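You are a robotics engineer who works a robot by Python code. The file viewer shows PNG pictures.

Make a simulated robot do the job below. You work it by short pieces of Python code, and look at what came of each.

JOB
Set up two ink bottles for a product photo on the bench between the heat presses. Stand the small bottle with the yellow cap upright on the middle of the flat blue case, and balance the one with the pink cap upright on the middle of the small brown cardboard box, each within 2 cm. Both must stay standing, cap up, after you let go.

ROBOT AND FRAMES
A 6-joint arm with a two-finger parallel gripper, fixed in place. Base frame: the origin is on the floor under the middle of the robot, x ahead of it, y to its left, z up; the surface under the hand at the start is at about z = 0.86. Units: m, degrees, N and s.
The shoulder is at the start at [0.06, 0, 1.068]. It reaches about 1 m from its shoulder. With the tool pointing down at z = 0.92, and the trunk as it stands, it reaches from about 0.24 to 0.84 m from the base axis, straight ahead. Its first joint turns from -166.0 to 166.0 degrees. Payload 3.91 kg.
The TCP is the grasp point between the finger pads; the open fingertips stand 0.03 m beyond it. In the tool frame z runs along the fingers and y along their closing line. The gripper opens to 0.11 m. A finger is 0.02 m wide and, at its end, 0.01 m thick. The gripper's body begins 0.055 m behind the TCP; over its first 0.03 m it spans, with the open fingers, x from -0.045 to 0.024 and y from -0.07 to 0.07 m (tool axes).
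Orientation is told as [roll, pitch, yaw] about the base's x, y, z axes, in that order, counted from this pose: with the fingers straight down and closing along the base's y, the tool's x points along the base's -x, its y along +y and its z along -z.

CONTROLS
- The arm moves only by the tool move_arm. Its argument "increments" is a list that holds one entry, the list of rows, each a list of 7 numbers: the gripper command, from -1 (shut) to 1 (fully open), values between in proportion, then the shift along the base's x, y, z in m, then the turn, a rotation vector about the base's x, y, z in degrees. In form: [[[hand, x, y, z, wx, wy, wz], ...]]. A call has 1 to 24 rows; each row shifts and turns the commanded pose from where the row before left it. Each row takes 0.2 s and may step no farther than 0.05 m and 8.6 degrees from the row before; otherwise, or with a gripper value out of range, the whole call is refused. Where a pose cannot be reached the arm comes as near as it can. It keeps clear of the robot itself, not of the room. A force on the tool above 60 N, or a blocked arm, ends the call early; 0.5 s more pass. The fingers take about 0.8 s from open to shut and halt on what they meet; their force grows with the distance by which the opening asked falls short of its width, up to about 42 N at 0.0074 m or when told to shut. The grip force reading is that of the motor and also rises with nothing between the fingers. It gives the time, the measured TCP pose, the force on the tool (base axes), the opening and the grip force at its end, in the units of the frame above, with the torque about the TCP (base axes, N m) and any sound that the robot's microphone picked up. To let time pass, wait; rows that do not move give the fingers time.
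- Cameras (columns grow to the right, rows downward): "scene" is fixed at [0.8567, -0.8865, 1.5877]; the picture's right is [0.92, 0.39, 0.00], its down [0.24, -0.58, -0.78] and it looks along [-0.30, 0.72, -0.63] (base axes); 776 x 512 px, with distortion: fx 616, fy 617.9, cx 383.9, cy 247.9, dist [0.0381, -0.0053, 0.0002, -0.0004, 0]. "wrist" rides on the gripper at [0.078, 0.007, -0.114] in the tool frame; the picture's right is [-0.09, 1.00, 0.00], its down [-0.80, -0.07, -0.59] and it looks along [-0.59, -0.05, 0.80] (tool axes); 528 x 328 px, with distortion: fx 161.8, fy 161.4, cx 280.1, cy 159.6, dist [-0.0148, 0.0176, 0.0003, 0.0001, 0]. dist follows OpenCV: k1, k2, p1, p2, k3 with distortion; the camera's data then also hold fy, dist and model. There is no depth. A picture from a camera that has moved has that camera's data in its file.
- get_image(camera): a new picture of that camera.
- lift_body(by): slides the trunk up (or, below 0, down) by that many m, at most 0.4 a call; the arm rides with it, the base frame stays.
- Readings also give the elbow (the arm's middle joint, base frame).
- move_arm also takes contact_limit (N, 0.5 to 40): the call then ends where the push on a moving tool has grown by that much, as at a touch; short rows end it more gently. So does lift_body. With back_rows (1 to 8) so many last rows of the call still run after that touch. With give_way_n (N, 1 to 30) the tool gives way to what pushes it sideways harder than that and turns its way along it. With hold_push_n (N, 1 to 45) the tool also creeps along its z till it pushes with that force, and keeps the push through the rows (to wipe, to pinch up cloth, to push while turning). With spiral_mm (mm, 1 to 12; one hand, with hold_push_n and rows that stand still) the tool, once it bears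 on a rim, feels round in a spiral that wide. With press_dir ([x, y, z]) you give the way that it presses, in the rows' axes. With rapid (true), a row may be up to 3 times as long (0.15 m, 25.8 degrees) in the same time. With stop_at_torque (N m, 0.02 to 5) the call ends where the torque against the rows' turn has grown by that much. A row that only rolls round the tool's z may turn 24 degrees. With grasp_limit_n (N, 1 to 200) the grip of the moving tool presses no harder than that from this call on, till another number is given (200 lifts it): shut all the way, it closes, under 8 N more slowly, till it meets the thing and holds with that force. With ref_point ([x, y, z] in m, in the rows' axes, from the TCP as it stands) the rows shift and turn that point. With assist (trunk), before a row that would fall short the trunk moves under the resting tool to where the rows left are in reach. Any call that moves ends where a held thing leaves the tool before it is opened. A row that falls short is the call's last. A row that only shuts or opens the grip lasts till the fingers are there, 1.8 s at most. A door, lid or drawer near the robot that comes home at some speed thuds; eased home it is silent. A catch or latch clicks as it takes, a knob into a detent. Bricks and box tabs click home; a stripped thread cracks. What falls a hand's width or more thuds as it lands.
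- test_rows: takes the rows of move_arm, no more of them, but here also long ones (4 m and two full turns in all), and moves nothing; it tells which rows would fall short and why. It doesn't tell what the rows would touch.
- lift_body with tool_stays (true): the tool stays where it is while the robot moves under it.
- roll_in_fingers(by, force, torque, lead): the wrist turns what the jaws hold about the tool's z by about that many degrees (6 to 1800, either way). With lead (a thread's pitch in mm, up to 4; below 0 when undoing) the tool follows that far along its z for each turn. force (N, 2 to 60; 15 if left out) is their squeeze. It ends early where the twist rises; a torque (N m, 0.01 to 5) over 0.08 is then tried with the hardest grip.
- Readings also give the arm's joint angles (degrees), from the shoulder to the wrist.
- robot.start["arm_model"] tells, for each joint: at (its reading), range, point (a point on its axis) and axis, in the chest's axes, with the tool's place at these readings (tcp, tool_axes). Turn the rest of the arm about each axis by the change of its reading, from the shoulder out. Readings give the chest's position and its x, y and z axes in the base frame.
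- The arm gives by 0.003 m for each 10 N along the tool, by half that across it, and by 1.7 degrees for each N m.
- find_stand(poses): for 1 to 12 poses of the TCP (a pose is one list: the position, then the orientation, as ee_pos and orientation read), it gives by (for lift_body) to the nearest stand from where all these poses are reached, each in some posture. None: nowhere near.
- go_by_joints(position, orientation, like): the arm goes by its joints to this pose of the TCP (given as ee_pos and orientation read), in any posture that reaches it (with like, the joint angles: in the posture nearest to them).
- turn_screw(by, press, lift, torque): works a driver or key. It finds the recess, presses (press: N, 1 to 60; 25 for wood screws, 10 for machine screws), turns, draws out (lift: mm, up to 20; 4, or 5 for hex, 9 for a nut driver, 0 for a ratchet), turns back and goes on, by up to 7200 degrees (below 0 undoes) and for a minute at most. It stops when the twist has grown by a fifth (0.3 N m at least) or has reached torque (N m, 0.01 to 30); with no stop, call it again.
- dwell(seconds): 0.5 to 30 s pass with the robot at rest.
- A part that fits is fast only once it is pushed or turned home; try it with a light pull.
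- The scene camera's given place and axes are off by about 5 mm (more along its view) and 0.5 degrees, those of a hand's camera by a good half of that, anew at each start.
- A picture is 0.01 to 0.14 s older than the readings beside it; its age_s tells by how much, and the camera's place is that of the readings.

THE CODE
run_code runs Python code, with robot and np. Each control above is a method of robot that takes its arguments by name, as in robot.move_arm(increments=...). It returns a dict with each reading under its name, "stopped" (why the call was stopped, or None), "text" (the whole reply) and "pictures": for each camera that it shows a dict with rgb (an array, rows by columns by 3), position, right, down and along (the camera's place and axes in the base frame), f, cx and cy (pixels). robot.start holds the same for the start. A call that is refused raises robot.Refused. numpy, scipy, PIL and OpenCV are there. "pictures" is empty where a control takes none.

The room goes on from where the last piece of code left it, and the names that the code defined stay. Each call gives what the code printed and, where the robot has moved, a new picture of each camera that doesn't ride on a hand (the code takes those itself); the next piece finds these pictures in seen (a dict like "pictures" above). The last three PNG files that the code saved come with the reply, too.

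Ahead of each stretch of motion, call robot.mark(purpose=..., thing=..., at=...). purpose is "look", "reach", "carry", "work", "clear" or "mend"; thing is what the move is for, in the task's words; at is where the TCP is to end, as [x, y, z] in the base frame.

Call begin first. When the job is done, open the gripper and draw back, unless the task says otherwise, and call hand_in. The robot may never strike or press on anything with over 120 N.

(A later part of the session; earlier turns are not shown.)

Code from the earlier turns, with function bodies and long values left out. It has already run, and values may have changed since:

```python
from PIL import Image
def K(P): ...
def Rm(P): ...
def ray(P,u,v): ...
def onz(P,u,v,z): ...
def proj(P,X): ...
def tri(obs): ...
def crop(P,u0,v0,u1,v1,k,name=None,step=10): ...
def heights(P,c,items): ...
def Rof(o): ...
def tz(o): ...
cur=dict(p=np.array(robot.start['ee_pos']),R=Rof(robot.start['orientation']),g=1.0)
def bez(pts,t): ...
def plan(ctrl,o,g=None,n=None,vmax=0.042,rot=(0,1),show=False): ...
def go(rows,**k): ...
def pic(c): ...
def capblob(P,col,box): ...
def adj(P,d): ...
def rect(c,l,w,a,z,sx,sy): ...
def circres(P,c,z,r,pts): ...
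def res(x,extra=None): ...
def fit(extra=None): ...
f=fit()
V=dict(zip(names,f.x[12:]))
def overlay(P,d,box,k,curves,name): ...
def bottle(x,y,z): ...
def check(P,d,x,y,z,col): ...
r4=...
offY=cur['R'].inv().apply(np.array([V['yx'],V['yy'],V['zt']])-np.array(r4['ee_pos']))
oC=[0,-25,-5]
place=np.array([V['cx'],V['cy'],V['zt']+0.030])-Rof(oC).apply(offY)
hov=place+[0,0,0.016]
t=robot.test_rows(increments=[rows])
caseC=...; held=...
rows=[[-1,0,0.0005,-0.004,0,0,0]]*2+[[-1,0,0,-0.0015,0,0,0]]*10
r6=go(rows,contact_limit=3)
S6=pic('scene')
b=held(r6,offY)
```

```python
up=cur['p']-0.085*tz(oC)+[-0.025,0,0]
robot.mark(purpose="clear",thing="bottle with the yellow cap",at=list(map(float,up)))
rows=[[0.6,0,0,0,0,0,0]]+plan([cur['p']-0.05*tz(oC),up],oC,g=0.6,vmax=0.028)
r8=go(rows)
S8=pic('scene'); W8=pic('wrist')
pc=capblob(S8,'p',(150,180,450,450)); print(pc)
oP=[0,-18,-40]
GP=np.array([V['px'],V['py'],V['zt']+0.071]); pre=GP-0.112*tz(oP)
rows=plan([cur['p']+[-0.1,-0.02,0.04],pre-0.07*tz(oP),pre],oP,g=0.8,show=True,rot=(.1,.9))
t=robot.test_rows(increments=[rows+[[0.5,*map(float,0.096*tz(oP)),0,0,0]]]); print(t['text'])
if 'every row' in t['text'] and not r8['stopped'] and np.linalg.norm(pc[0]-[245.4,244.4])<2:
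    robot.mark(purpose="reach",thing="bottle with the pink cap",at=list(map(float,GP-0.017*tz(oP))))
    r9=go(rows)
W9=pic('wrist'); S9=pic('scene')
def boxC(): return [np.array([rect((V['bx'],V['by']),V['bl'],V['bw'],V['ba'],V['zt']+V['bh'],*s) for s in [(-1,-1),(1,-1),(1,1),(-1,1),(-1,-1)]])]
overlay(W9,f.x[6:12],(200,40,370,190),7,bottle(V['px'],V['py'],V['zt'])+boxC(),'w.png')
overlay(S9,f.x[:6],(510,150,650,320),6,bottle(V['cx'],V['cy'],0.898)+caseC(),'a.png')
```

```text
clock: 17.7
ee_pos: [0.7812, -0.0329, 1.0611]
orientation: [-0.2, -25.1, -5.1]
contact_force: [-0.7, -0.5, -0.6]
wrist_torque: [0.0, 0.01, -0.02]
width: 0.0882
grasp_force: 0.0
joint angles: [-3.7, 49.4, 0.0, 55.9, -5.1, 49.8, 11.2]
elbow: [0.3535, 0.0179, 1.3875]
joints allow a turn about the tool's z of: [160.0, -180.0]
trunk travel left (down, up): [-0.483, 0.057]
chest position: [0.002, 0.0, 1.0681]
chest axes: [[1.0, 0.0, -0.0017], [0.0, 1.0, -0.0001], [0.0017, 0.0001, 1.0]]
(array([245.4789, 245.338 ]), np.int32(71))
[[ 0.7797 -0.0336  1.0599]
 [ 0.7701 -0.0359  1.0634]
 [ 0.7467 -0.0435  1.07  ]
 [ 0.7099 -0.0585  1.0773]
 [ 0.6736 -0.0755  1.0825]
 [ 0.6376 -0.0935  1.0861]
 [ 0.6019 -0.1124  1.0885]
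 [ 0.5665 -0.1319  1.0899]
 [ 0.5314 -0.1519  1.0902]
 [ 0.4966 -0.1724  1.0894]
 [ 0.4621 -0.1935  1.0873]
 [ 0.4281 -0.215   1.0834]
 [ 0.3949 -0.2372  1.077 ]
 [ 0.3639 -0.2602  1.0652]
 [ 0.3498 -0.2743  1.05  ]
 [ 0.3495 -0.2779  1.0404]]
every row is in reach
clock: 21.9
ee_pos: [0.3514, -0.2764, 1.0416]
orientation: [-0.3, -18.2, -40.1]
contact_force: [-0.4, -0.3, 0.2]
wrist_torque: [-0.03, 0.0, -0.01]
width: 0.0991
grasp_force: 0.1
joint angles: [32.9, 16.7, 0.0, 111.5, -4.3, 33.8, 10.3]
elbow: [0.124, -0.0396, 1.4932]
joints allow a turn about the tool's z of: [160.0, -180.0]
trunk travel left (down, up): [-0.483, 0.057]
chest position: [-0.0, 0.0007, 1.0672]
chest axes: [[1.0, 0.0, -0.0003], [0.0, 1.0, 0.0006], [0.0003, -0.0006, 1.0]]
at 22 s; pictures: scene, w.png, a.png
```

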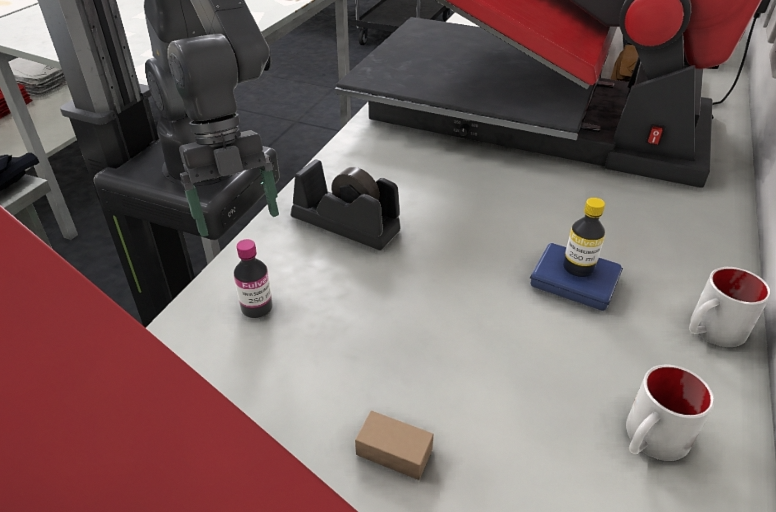

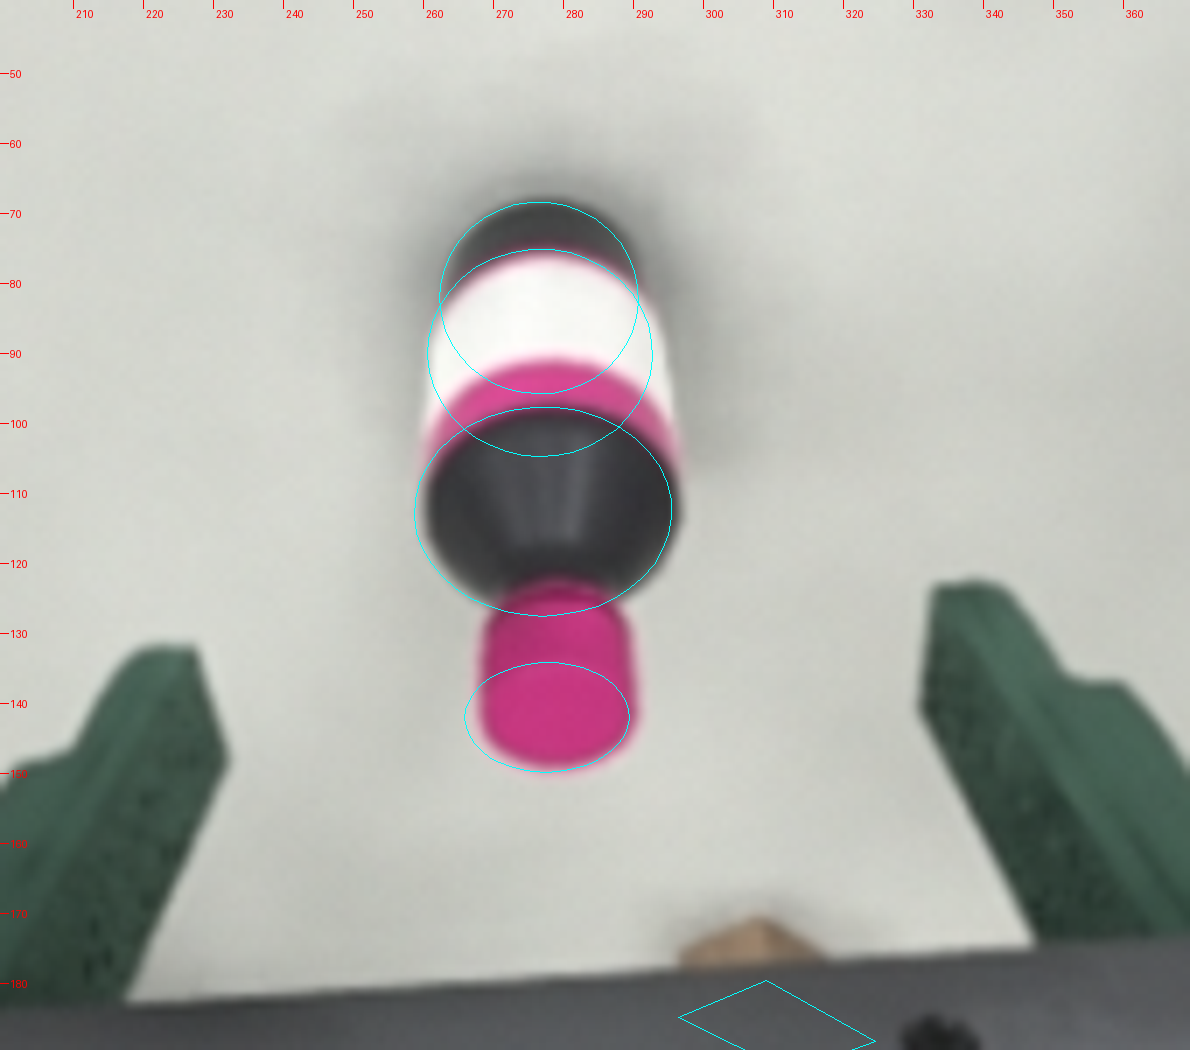

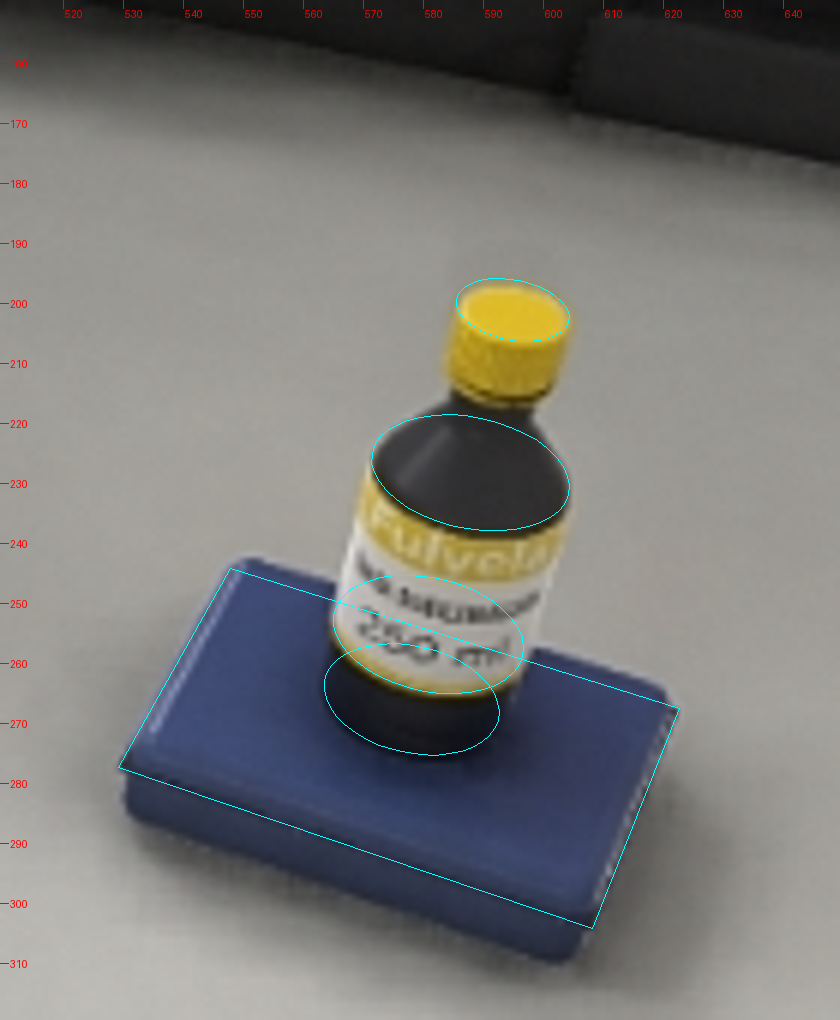

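```python
PP=np.array([V['px']+0.001,V['py']+0.0012,V['zt']])
gp=PP+[0,0,0.071]-0.016*tz(oP)
r10=go(plan([gp],oP,g=0.5,vmax=0.022))
W10=pic('wrist')
ok=check(W10,f.x[6:12],*PP,'p') and not r10['stopped']
if ok:
    r11=go([[-1,0,0,0,0,0,0]],grasp_limit_n=22)
W11=pic('wrist'); S11=pic('scene')
overlay(W11,f.x[6:12],(180,40,390,220),6,bottle(*PP),'w.png')
overlay(S11,f.x[:6],(180,160,320,330),6,bottle(*PP),'a.png')
```

```text
clock: 23.9
ee_pos: [0.3742, -0.296, 0.9468]
orientation: [-0.1, -18.0, -40.0]
contact_force: [0.7, 0.0, -0.3]
wrist_torque: [-0.02, 0.01, 0.02]
width: 0.0841
grasp_force: 0.0
joint angles: [33.6, 31.8, 0.0, 112.2, -6.8, 18.2, 12.6]
elbow: [0.2133, -0.0998, 1.4597]
joints allow a turn about the tool's z of: [160.0, -180.0]
trunk travel left (down, up): [-0.483, 0.057]
chest position: [0.0003, 0.0004, 1.0672]
chest axes: [[1.0, 0.0, -0.0006], [0.0, 1.0, 0.0008], [0.0006, -0.0008, 1.0]]
[array([63, 63, 64]), array([204,  65, 137]), array([86, 87, 91])]
clock: 26.0
ee_pos: [0.3744, -0.2957, 0.9472]
orientation: [-0.2, -18.3, -40.0]
contact_force: [0.0, -1.7, 2.6]
mean force: [0.09, -0.16, 0.49]
wrist_torque: [-0.03, -0.08, 0.0]
width: 0.0503
grasp_force: 20.2
joint angles: [33.5, 31.7, 0.0, 112.4, -7.4, 17.9, 13.3]
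elbow: [0.2131, -0.0986, 1.4604]
joints allow a turn about the tool's z of: [160.0, -180.0]
trunk travel left (down, up): [-0.483, 0.057]
chest position: [0.0002, 0.0004, 1.0673]
chest axes: [[1.0, 0.0, -0.0005], [0.0, 1.0, 0.0008], [0.0005, -0.0008, 1.0]]
at 26 s; pictures: scene, w.png, a.png
```

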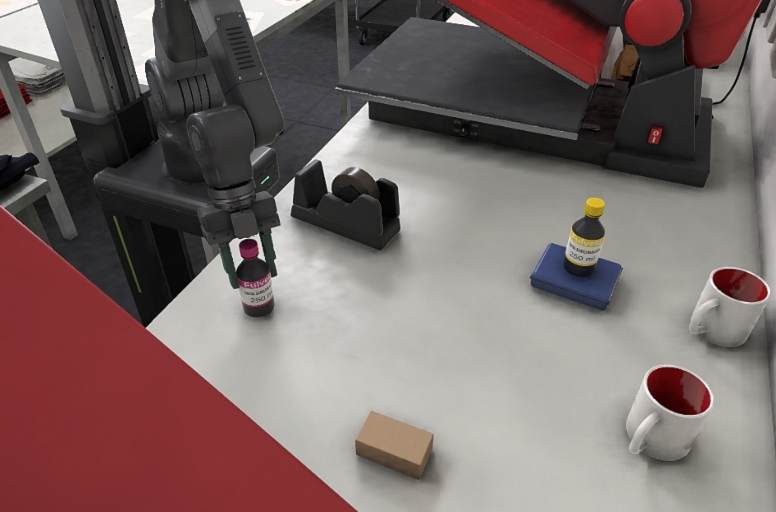

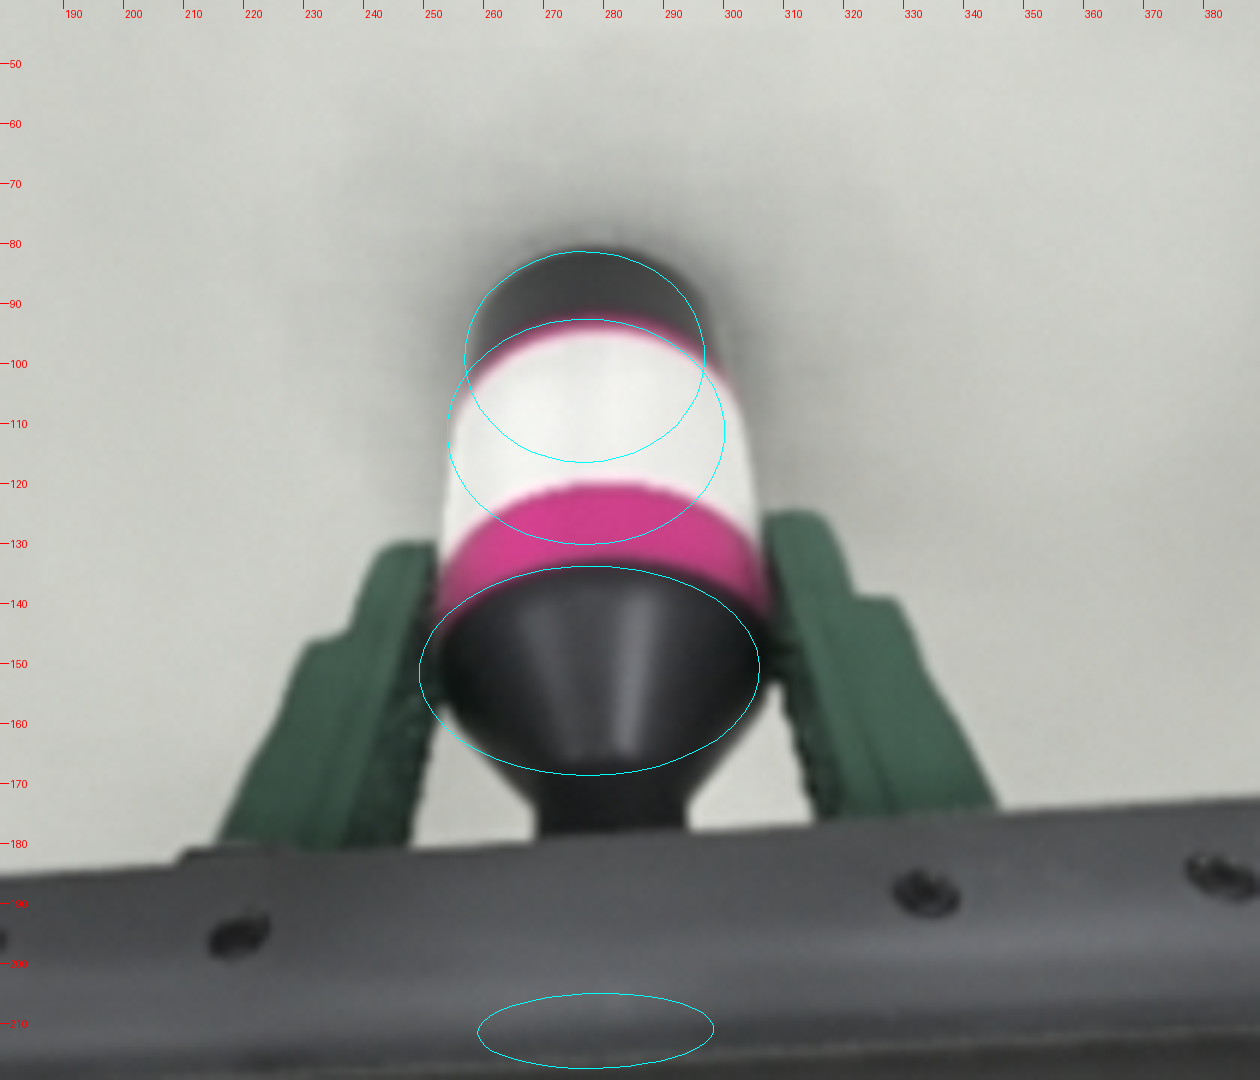

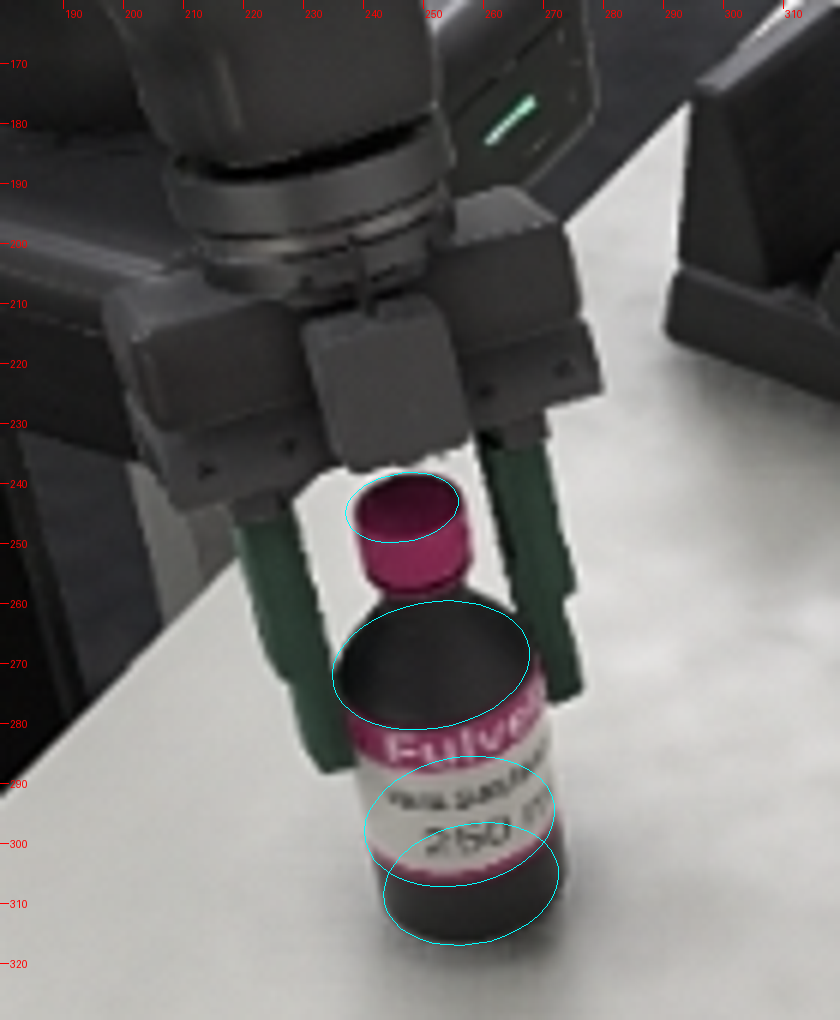

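```python
PP2=PP+[0.0012,0.0016,0]
offP=Rof(r11['orientation']).inv().apply(PP2-np.array(r11['ee_pos'])); print(offP)
oB=[0,-18.2,-38]
place=np.array([V['bx'],V['by'],V['zt']+V['bh']])-Rof(oB).apply(offP)
hov=place+[0,0,0.016]
rows=plan([cur['p']+[0,0,0.12],hov+[0,0,0.06],hov],oB,g=-1,vmax=0.035,rot=(.15,.9),show=True)
t=robot.test_rows(increments=[rows]); print(t['text'])
if 'every row' in t['text']:
    robot.mark(purpose="carry",thing="bottle with the pink cap",at=list(map(float,place)))
    r12=go(rows)
    W12=pic('wrist'); S12=pic('scene')
    b=held(r12,offP); print(b)
    overlay(W12,f.x[6:12],(180,10,390,190),6,bottle(*b)+boxC(),'w.png')
    overlay(S12,f.x[:6],(325,320,465,490),6,bottle(*b)+boxC(),'a.png')
```

```text
[-0.0227  0.0015 -0.0813]
[[ 0.3733 -0.2958  0.9491]
 [ 0.3738 -0.2961  0.9579]
 [ 0.3801 -0.2994  0.978 ]
 [ 0.4008 -0.3103  1.0025]
 [ 0.4274 -0.3243  1.0185]
 [ 0.4562 -0.3395  1.029 ]
 [ 0.4858 -0.355   1.0356]
 [ 0.5158 -0.3708  1.0394]
 [ 0.546  -0.3867  1.0408]
 [ 0.5761 -0.4026  1.04  ]
 [ 0.6062 -0.4185  1.0366]
 [ 0.6358 -0.4341  1.0302]
 [ 0.6641 -0.449   1.0186]
 [ 0.6784 -0.4565  1.0048]
 [ 0.6805 -0.4576  0.9964]]
every row is in reach
clock: 29.9
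ee_pos: [0.6801, -0.4579, 0.9969]
orientation: [-0.1, -18.5, -38.1]
contact_force: [0.0, 0.5, -2.5]
wrist_torque: [0.01, 0.01, -0.02]
width: 0.0503
grasp_force: 20.0
joint angles: [30.9, 62.3, 0.0, 39.5, -2.7, 59.8, 8.2]
elbow: [0.3675, -0.1838, 1.3107]
joints allow a turn about the tool's z of: [160.0, -180.0]
trunk travel left (down, up): [-0.483, 0.057]
chest position: [0.0023, -0.0023, 1.0675]
chest axes: [[1.0, 0.0, -0.0019], [0.0, 1.0, 0.0016], [0.0019, -0.0016, 1.0]]
[ 0.6843 -0.4595  0.9126]
at 30 s; pictures: scene, w.png, a.png
```

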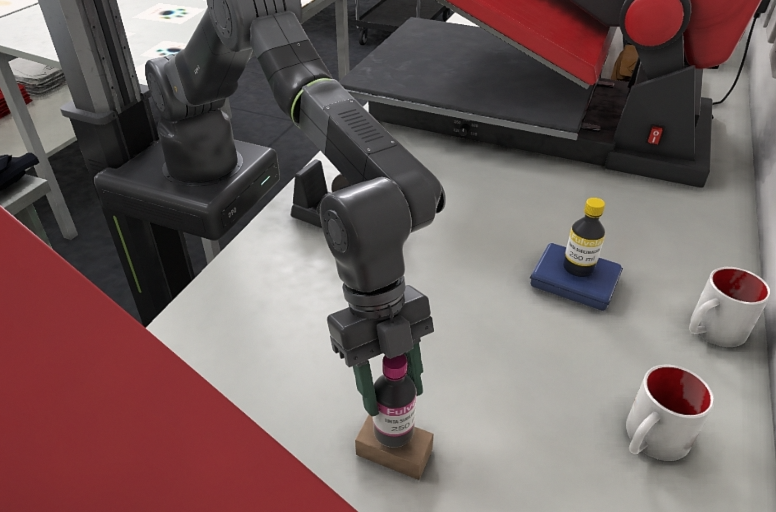

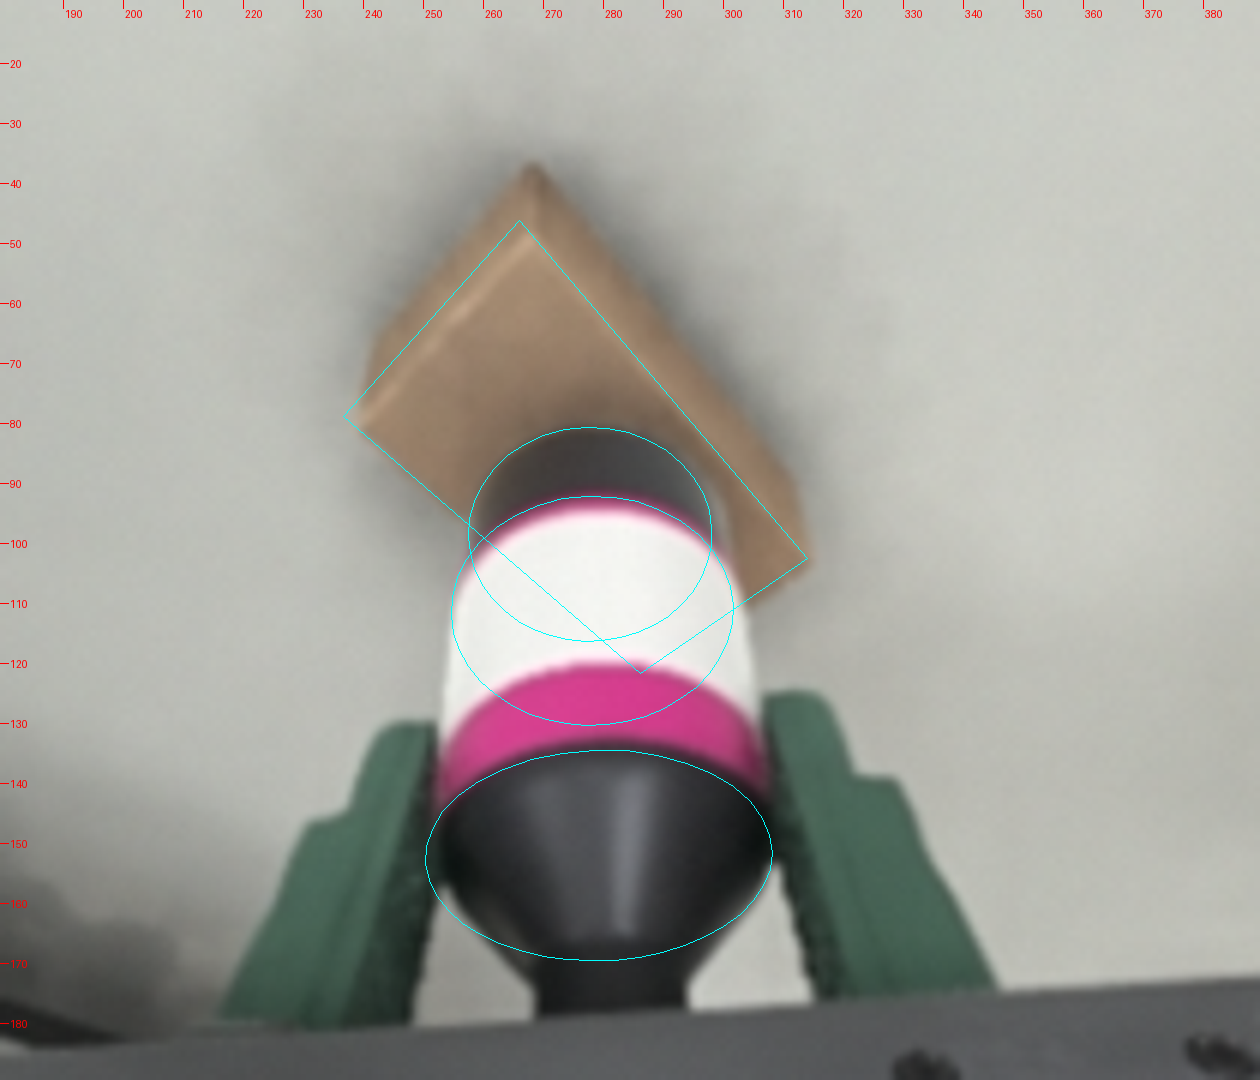

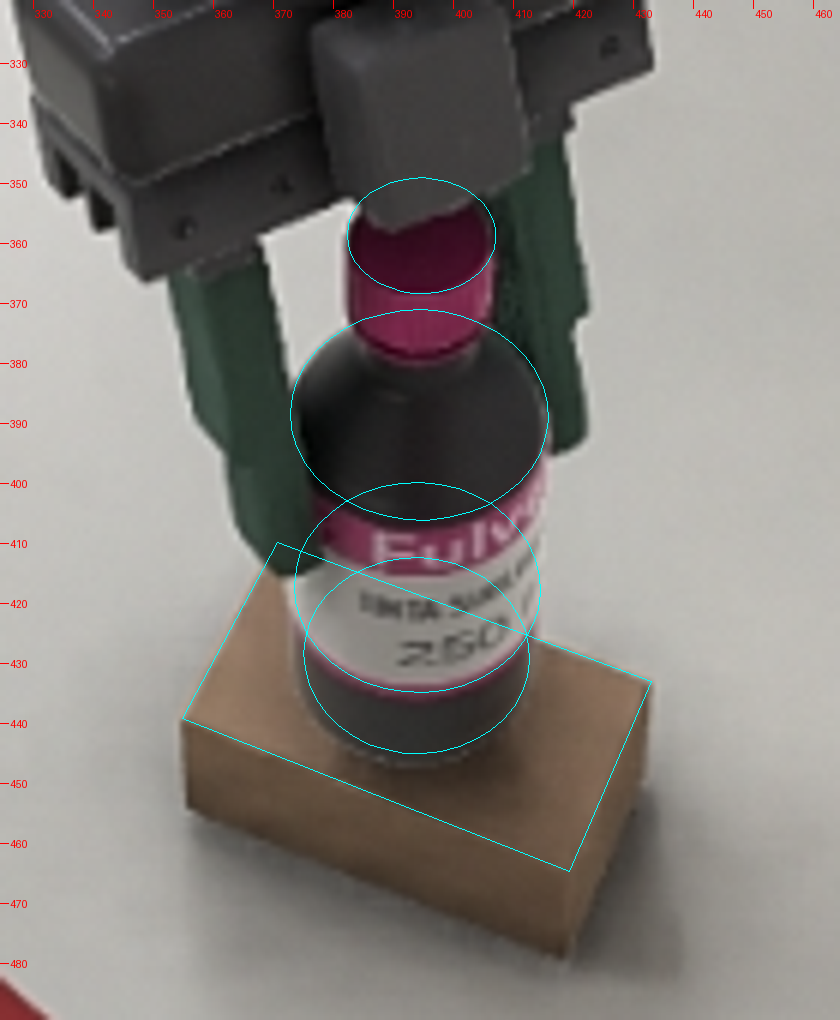

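```python
rows=[[-1,0.0008,0.0005,-0.0045,0,0,0]]*2+[[-1,0,0,-0.0015,0,0,0]]*10
r13=go(rows+[[-1,0,0,-0.001,0,0,0]]+[[-1,0,0,0,0,0,0]]*3,contact_limit=3,back_rows=4)
W13=pic('wrist'); S13=pic('scene'); b=held(r13,offP); print(b)
overlay(W13,f.x[6:12],(180,10,390,190),6,bottle(*b)+boxC(),'w.png')
overlay(S13,f.x[:6],(325,320,465,490),6,bottle(*b)+boxC(),'a.png')
```

```text
clock: 32.7
ee_pos: [0.6823, -0.4556, 0.9831]
orientation: [0.0, -18.5, -38.1]
contact_force: [-0.3, 0.3, -1.5]
mean force: [-0.1, 0.28, -1.68]
wrist_torque: [0.06, 0.01, -0.02]
width: 0.0503
grasp_force: 20.2
joint angles: [30.8, 63.1, 0.0, 39.9, -2.8, 58.5, 8.4]
elbow: [0.3707, -0.1844, 1.3046]
joints allow a turn about the tool's z of: [160.0, -180.0]
a touch in row 7; it went on from row 13
trunk travel left (down, up): [-0.483, 0.057]
chest position: [0.0023, -0.0022, 1.0675]
chest axes: [[1.0, 0.0, -0.0019], [0.0, 1.0, 0.0015], [0.0019, -0.0015, 1.0]]
[ 0.6866 -0.4571  0.8988]
at 33 s; pictures: scene, w.png, a.png
```

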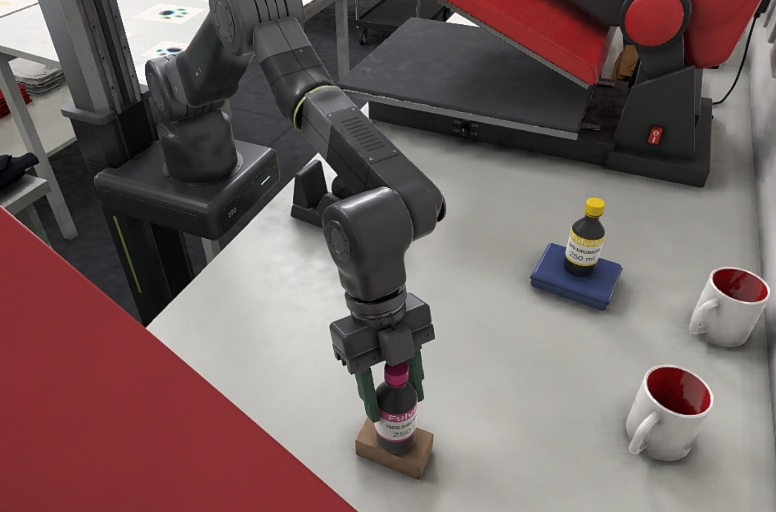

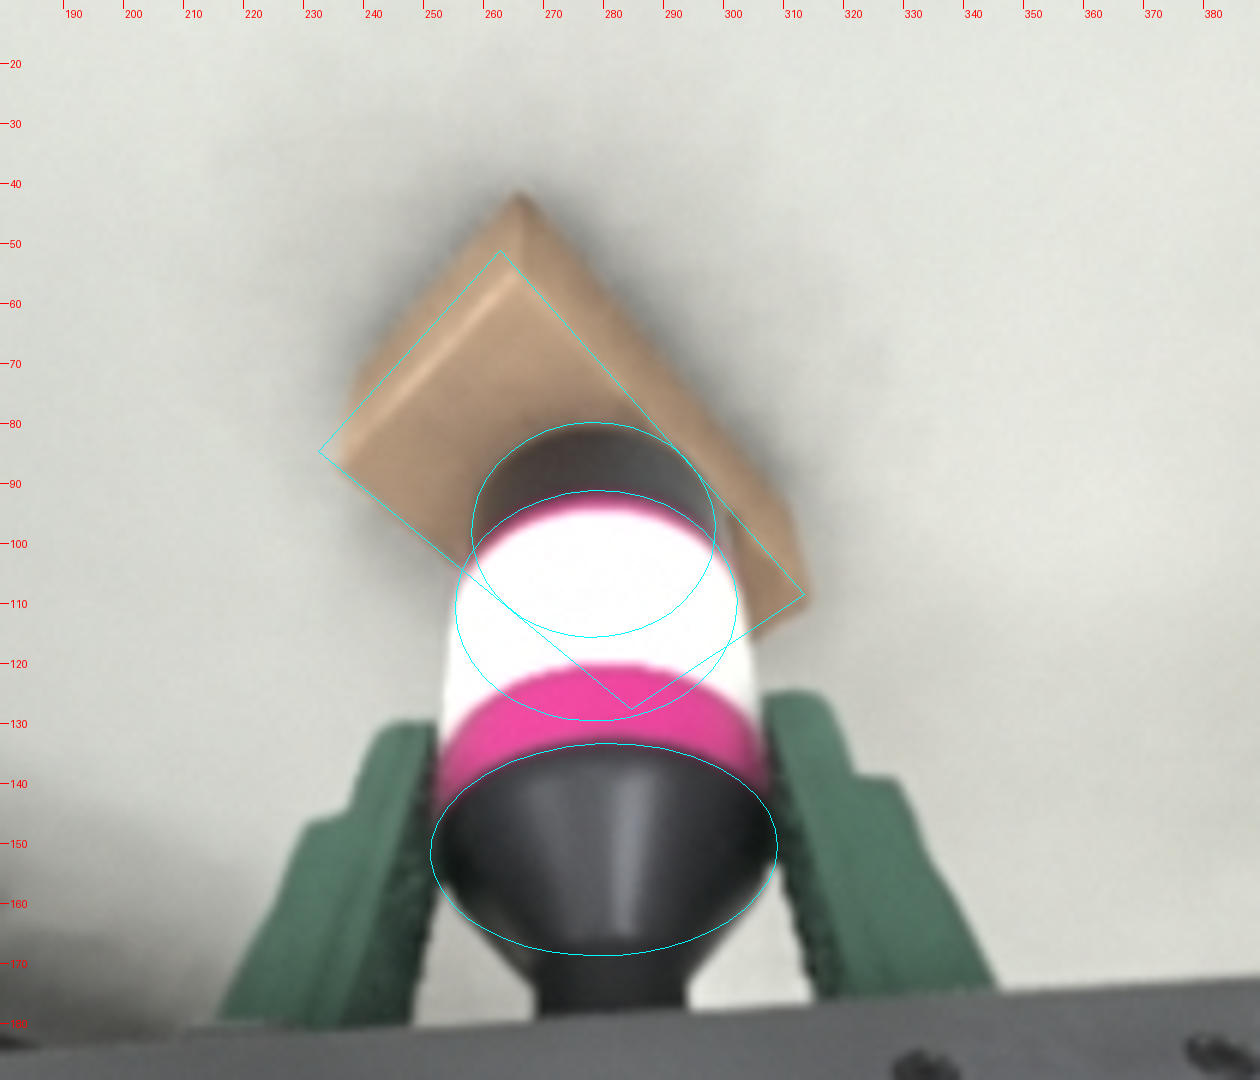

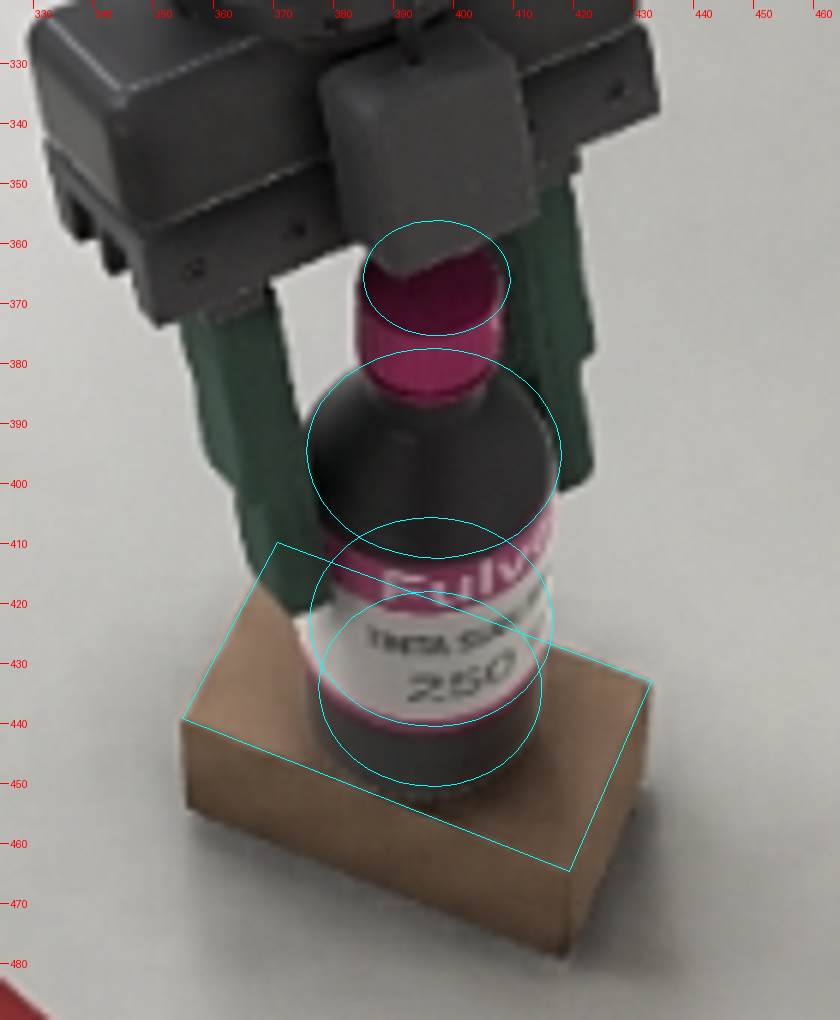

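```python
cur['p']=np.array(r13['ee_pos'])
up=cur['p']-0.13*tz(oB)+[-0.055,0.045,0.01]
robot.mark(purpose="clear",thing="bottle with the pink cap",at=list(map(float,up)))
rows=[[0.8,0,0,0,0,0,0]]+plan([cur['p']-0.10*tz(oB),up],oB,g=1.0,vmax=0.03)
r14=go(rows)
W14=pic('wrist'); S14=pic('scene')
overlay(S14,f.x[:6],(325,320,465,490),6,bottle(V['bx'],V['by'],0.897)+boxC(),'a.png')
overlay(S14,f.x[:6],(510,150,650,320),6,bottle(V['cx'],V['cy'],0.897)+caseC(),'b.png')
Image.fromarray(W14['rgb']).resize((1584,984),Image.LANCZOS).save('w.png')
Q=adj(S14,f.x[:6])
for col,box,c in [('y',(570,185,620,220),(V['cx'],V['cy'])),('p',(375,345,420,385),(V['bx'],V['by']))]:
    try:
        uv,n=capblob(S14,col,box); print(col,uv,n,onz(Q,*uv,0.897+V['H'])[:2]-c)
    except Exception as e: print(e)
```

```text
clock: 35.7
ee_pos: [0.5964, -0.3874, 1.1152]
orientation: [-0.1, -18.4, -38.1]
contact_force: [0.4, 0.5, -0.3]
wrist_torque: [-0.01, -0.01, 0.0]
width: 0.1098
grasp_force: 0.1
joint angles: [29.2, 41.3, 0.0, 59.5, -3.4, 61.0, 10.1]
elbow: [0.2749, -0.119, 1.4233]
joints allow a turn about the tool's z of: [160.0, -180.0]
trunk travel left (down, up): [-0.483, 0.057]
chest position: [0.001, -0.0005, 1.0678]
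chest axes: [[1.0, 0.0, -0.0011], [0.0, 1.0, 0.001], [0.0011, -0.001, 1.0]]
y [594.8852 202.1803] 122 [ 0.0004 -0.0014]
attempt to get argmax of an empty sequence
at 36 s; pictures: scene, a.png, b.png, w.png
```

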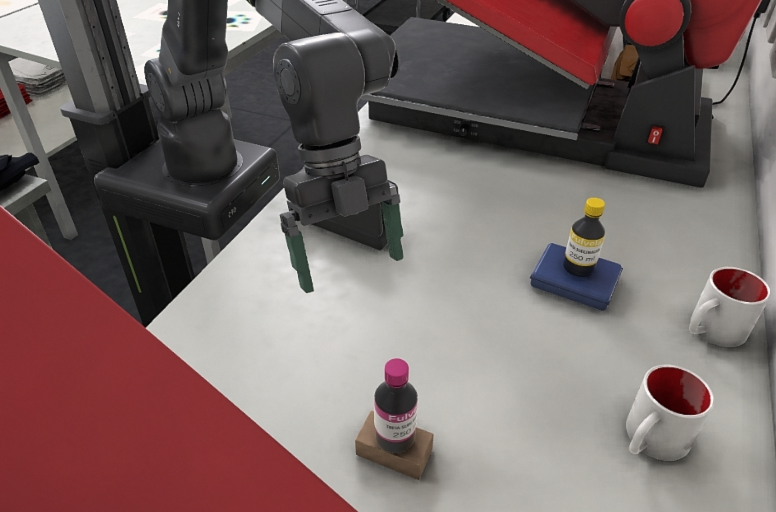

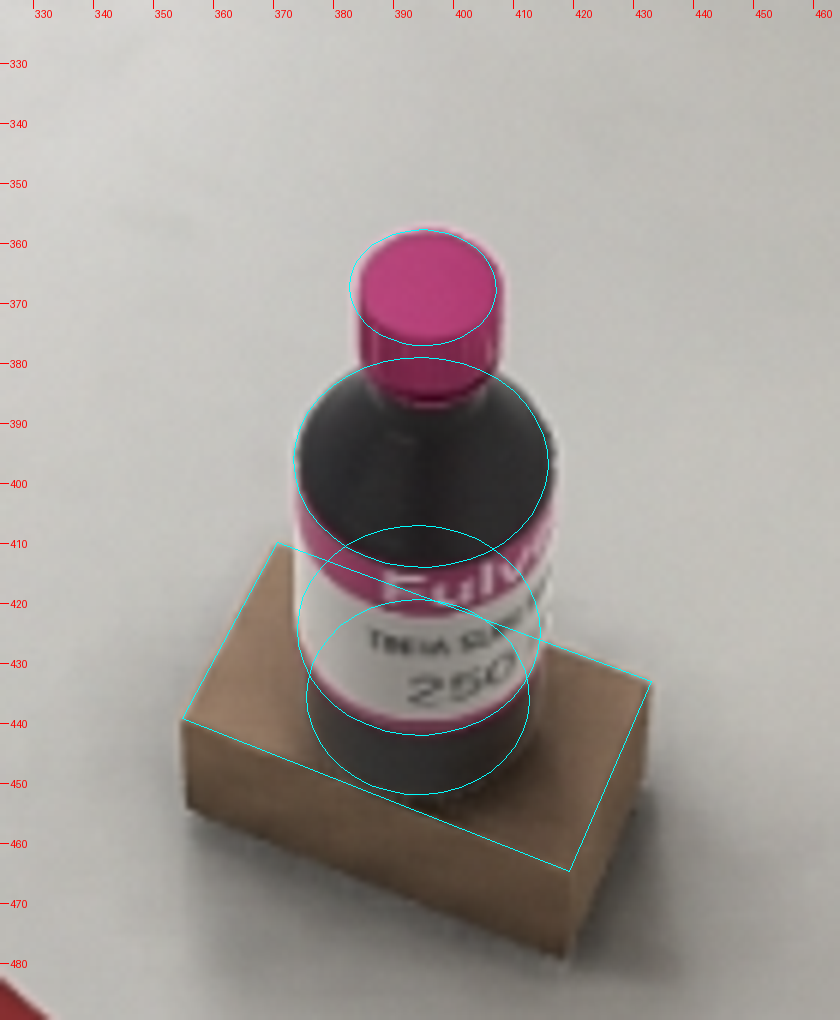

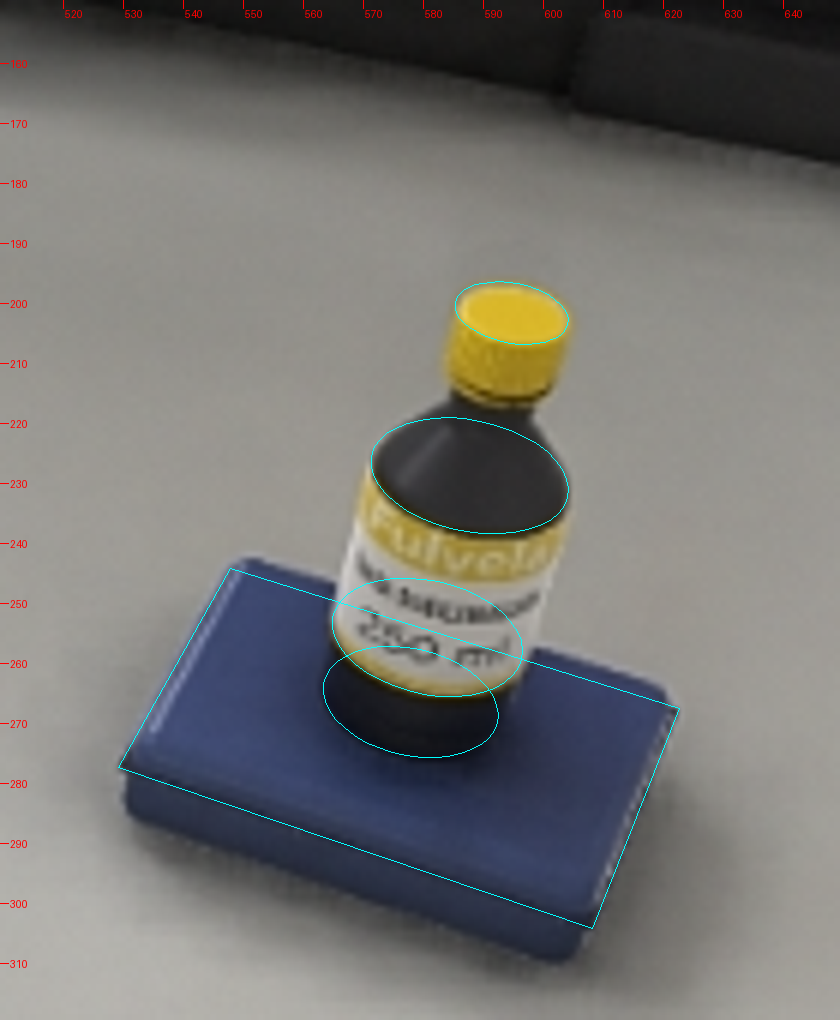

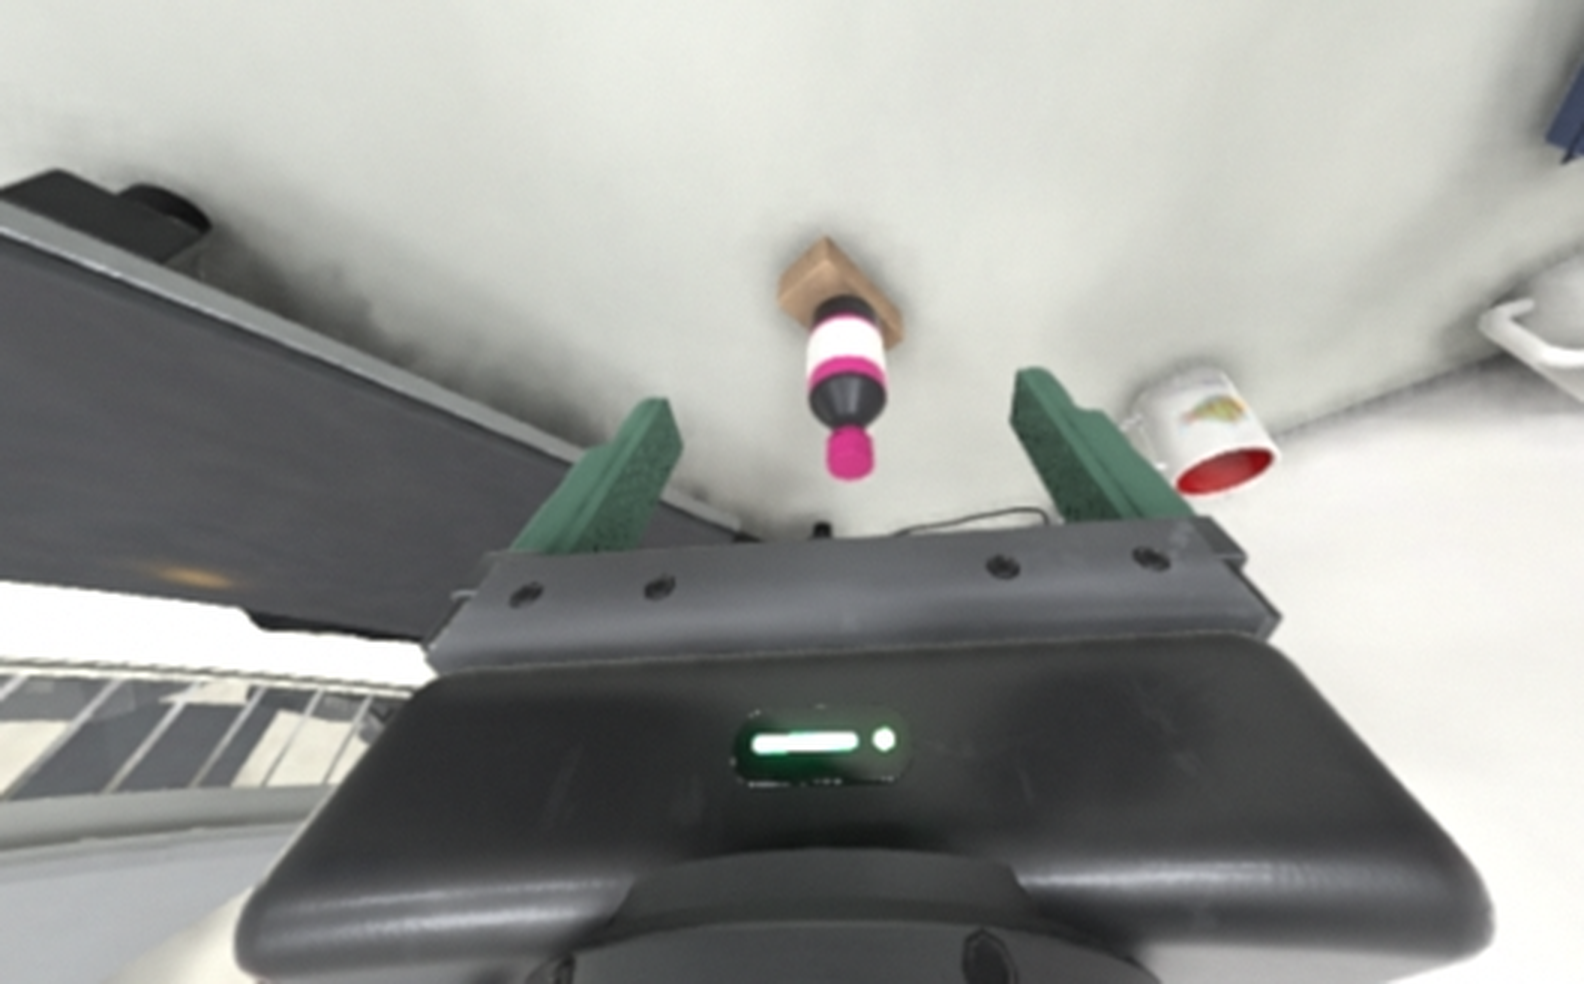

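Request:
hand_in()

```text
Handed in.
```

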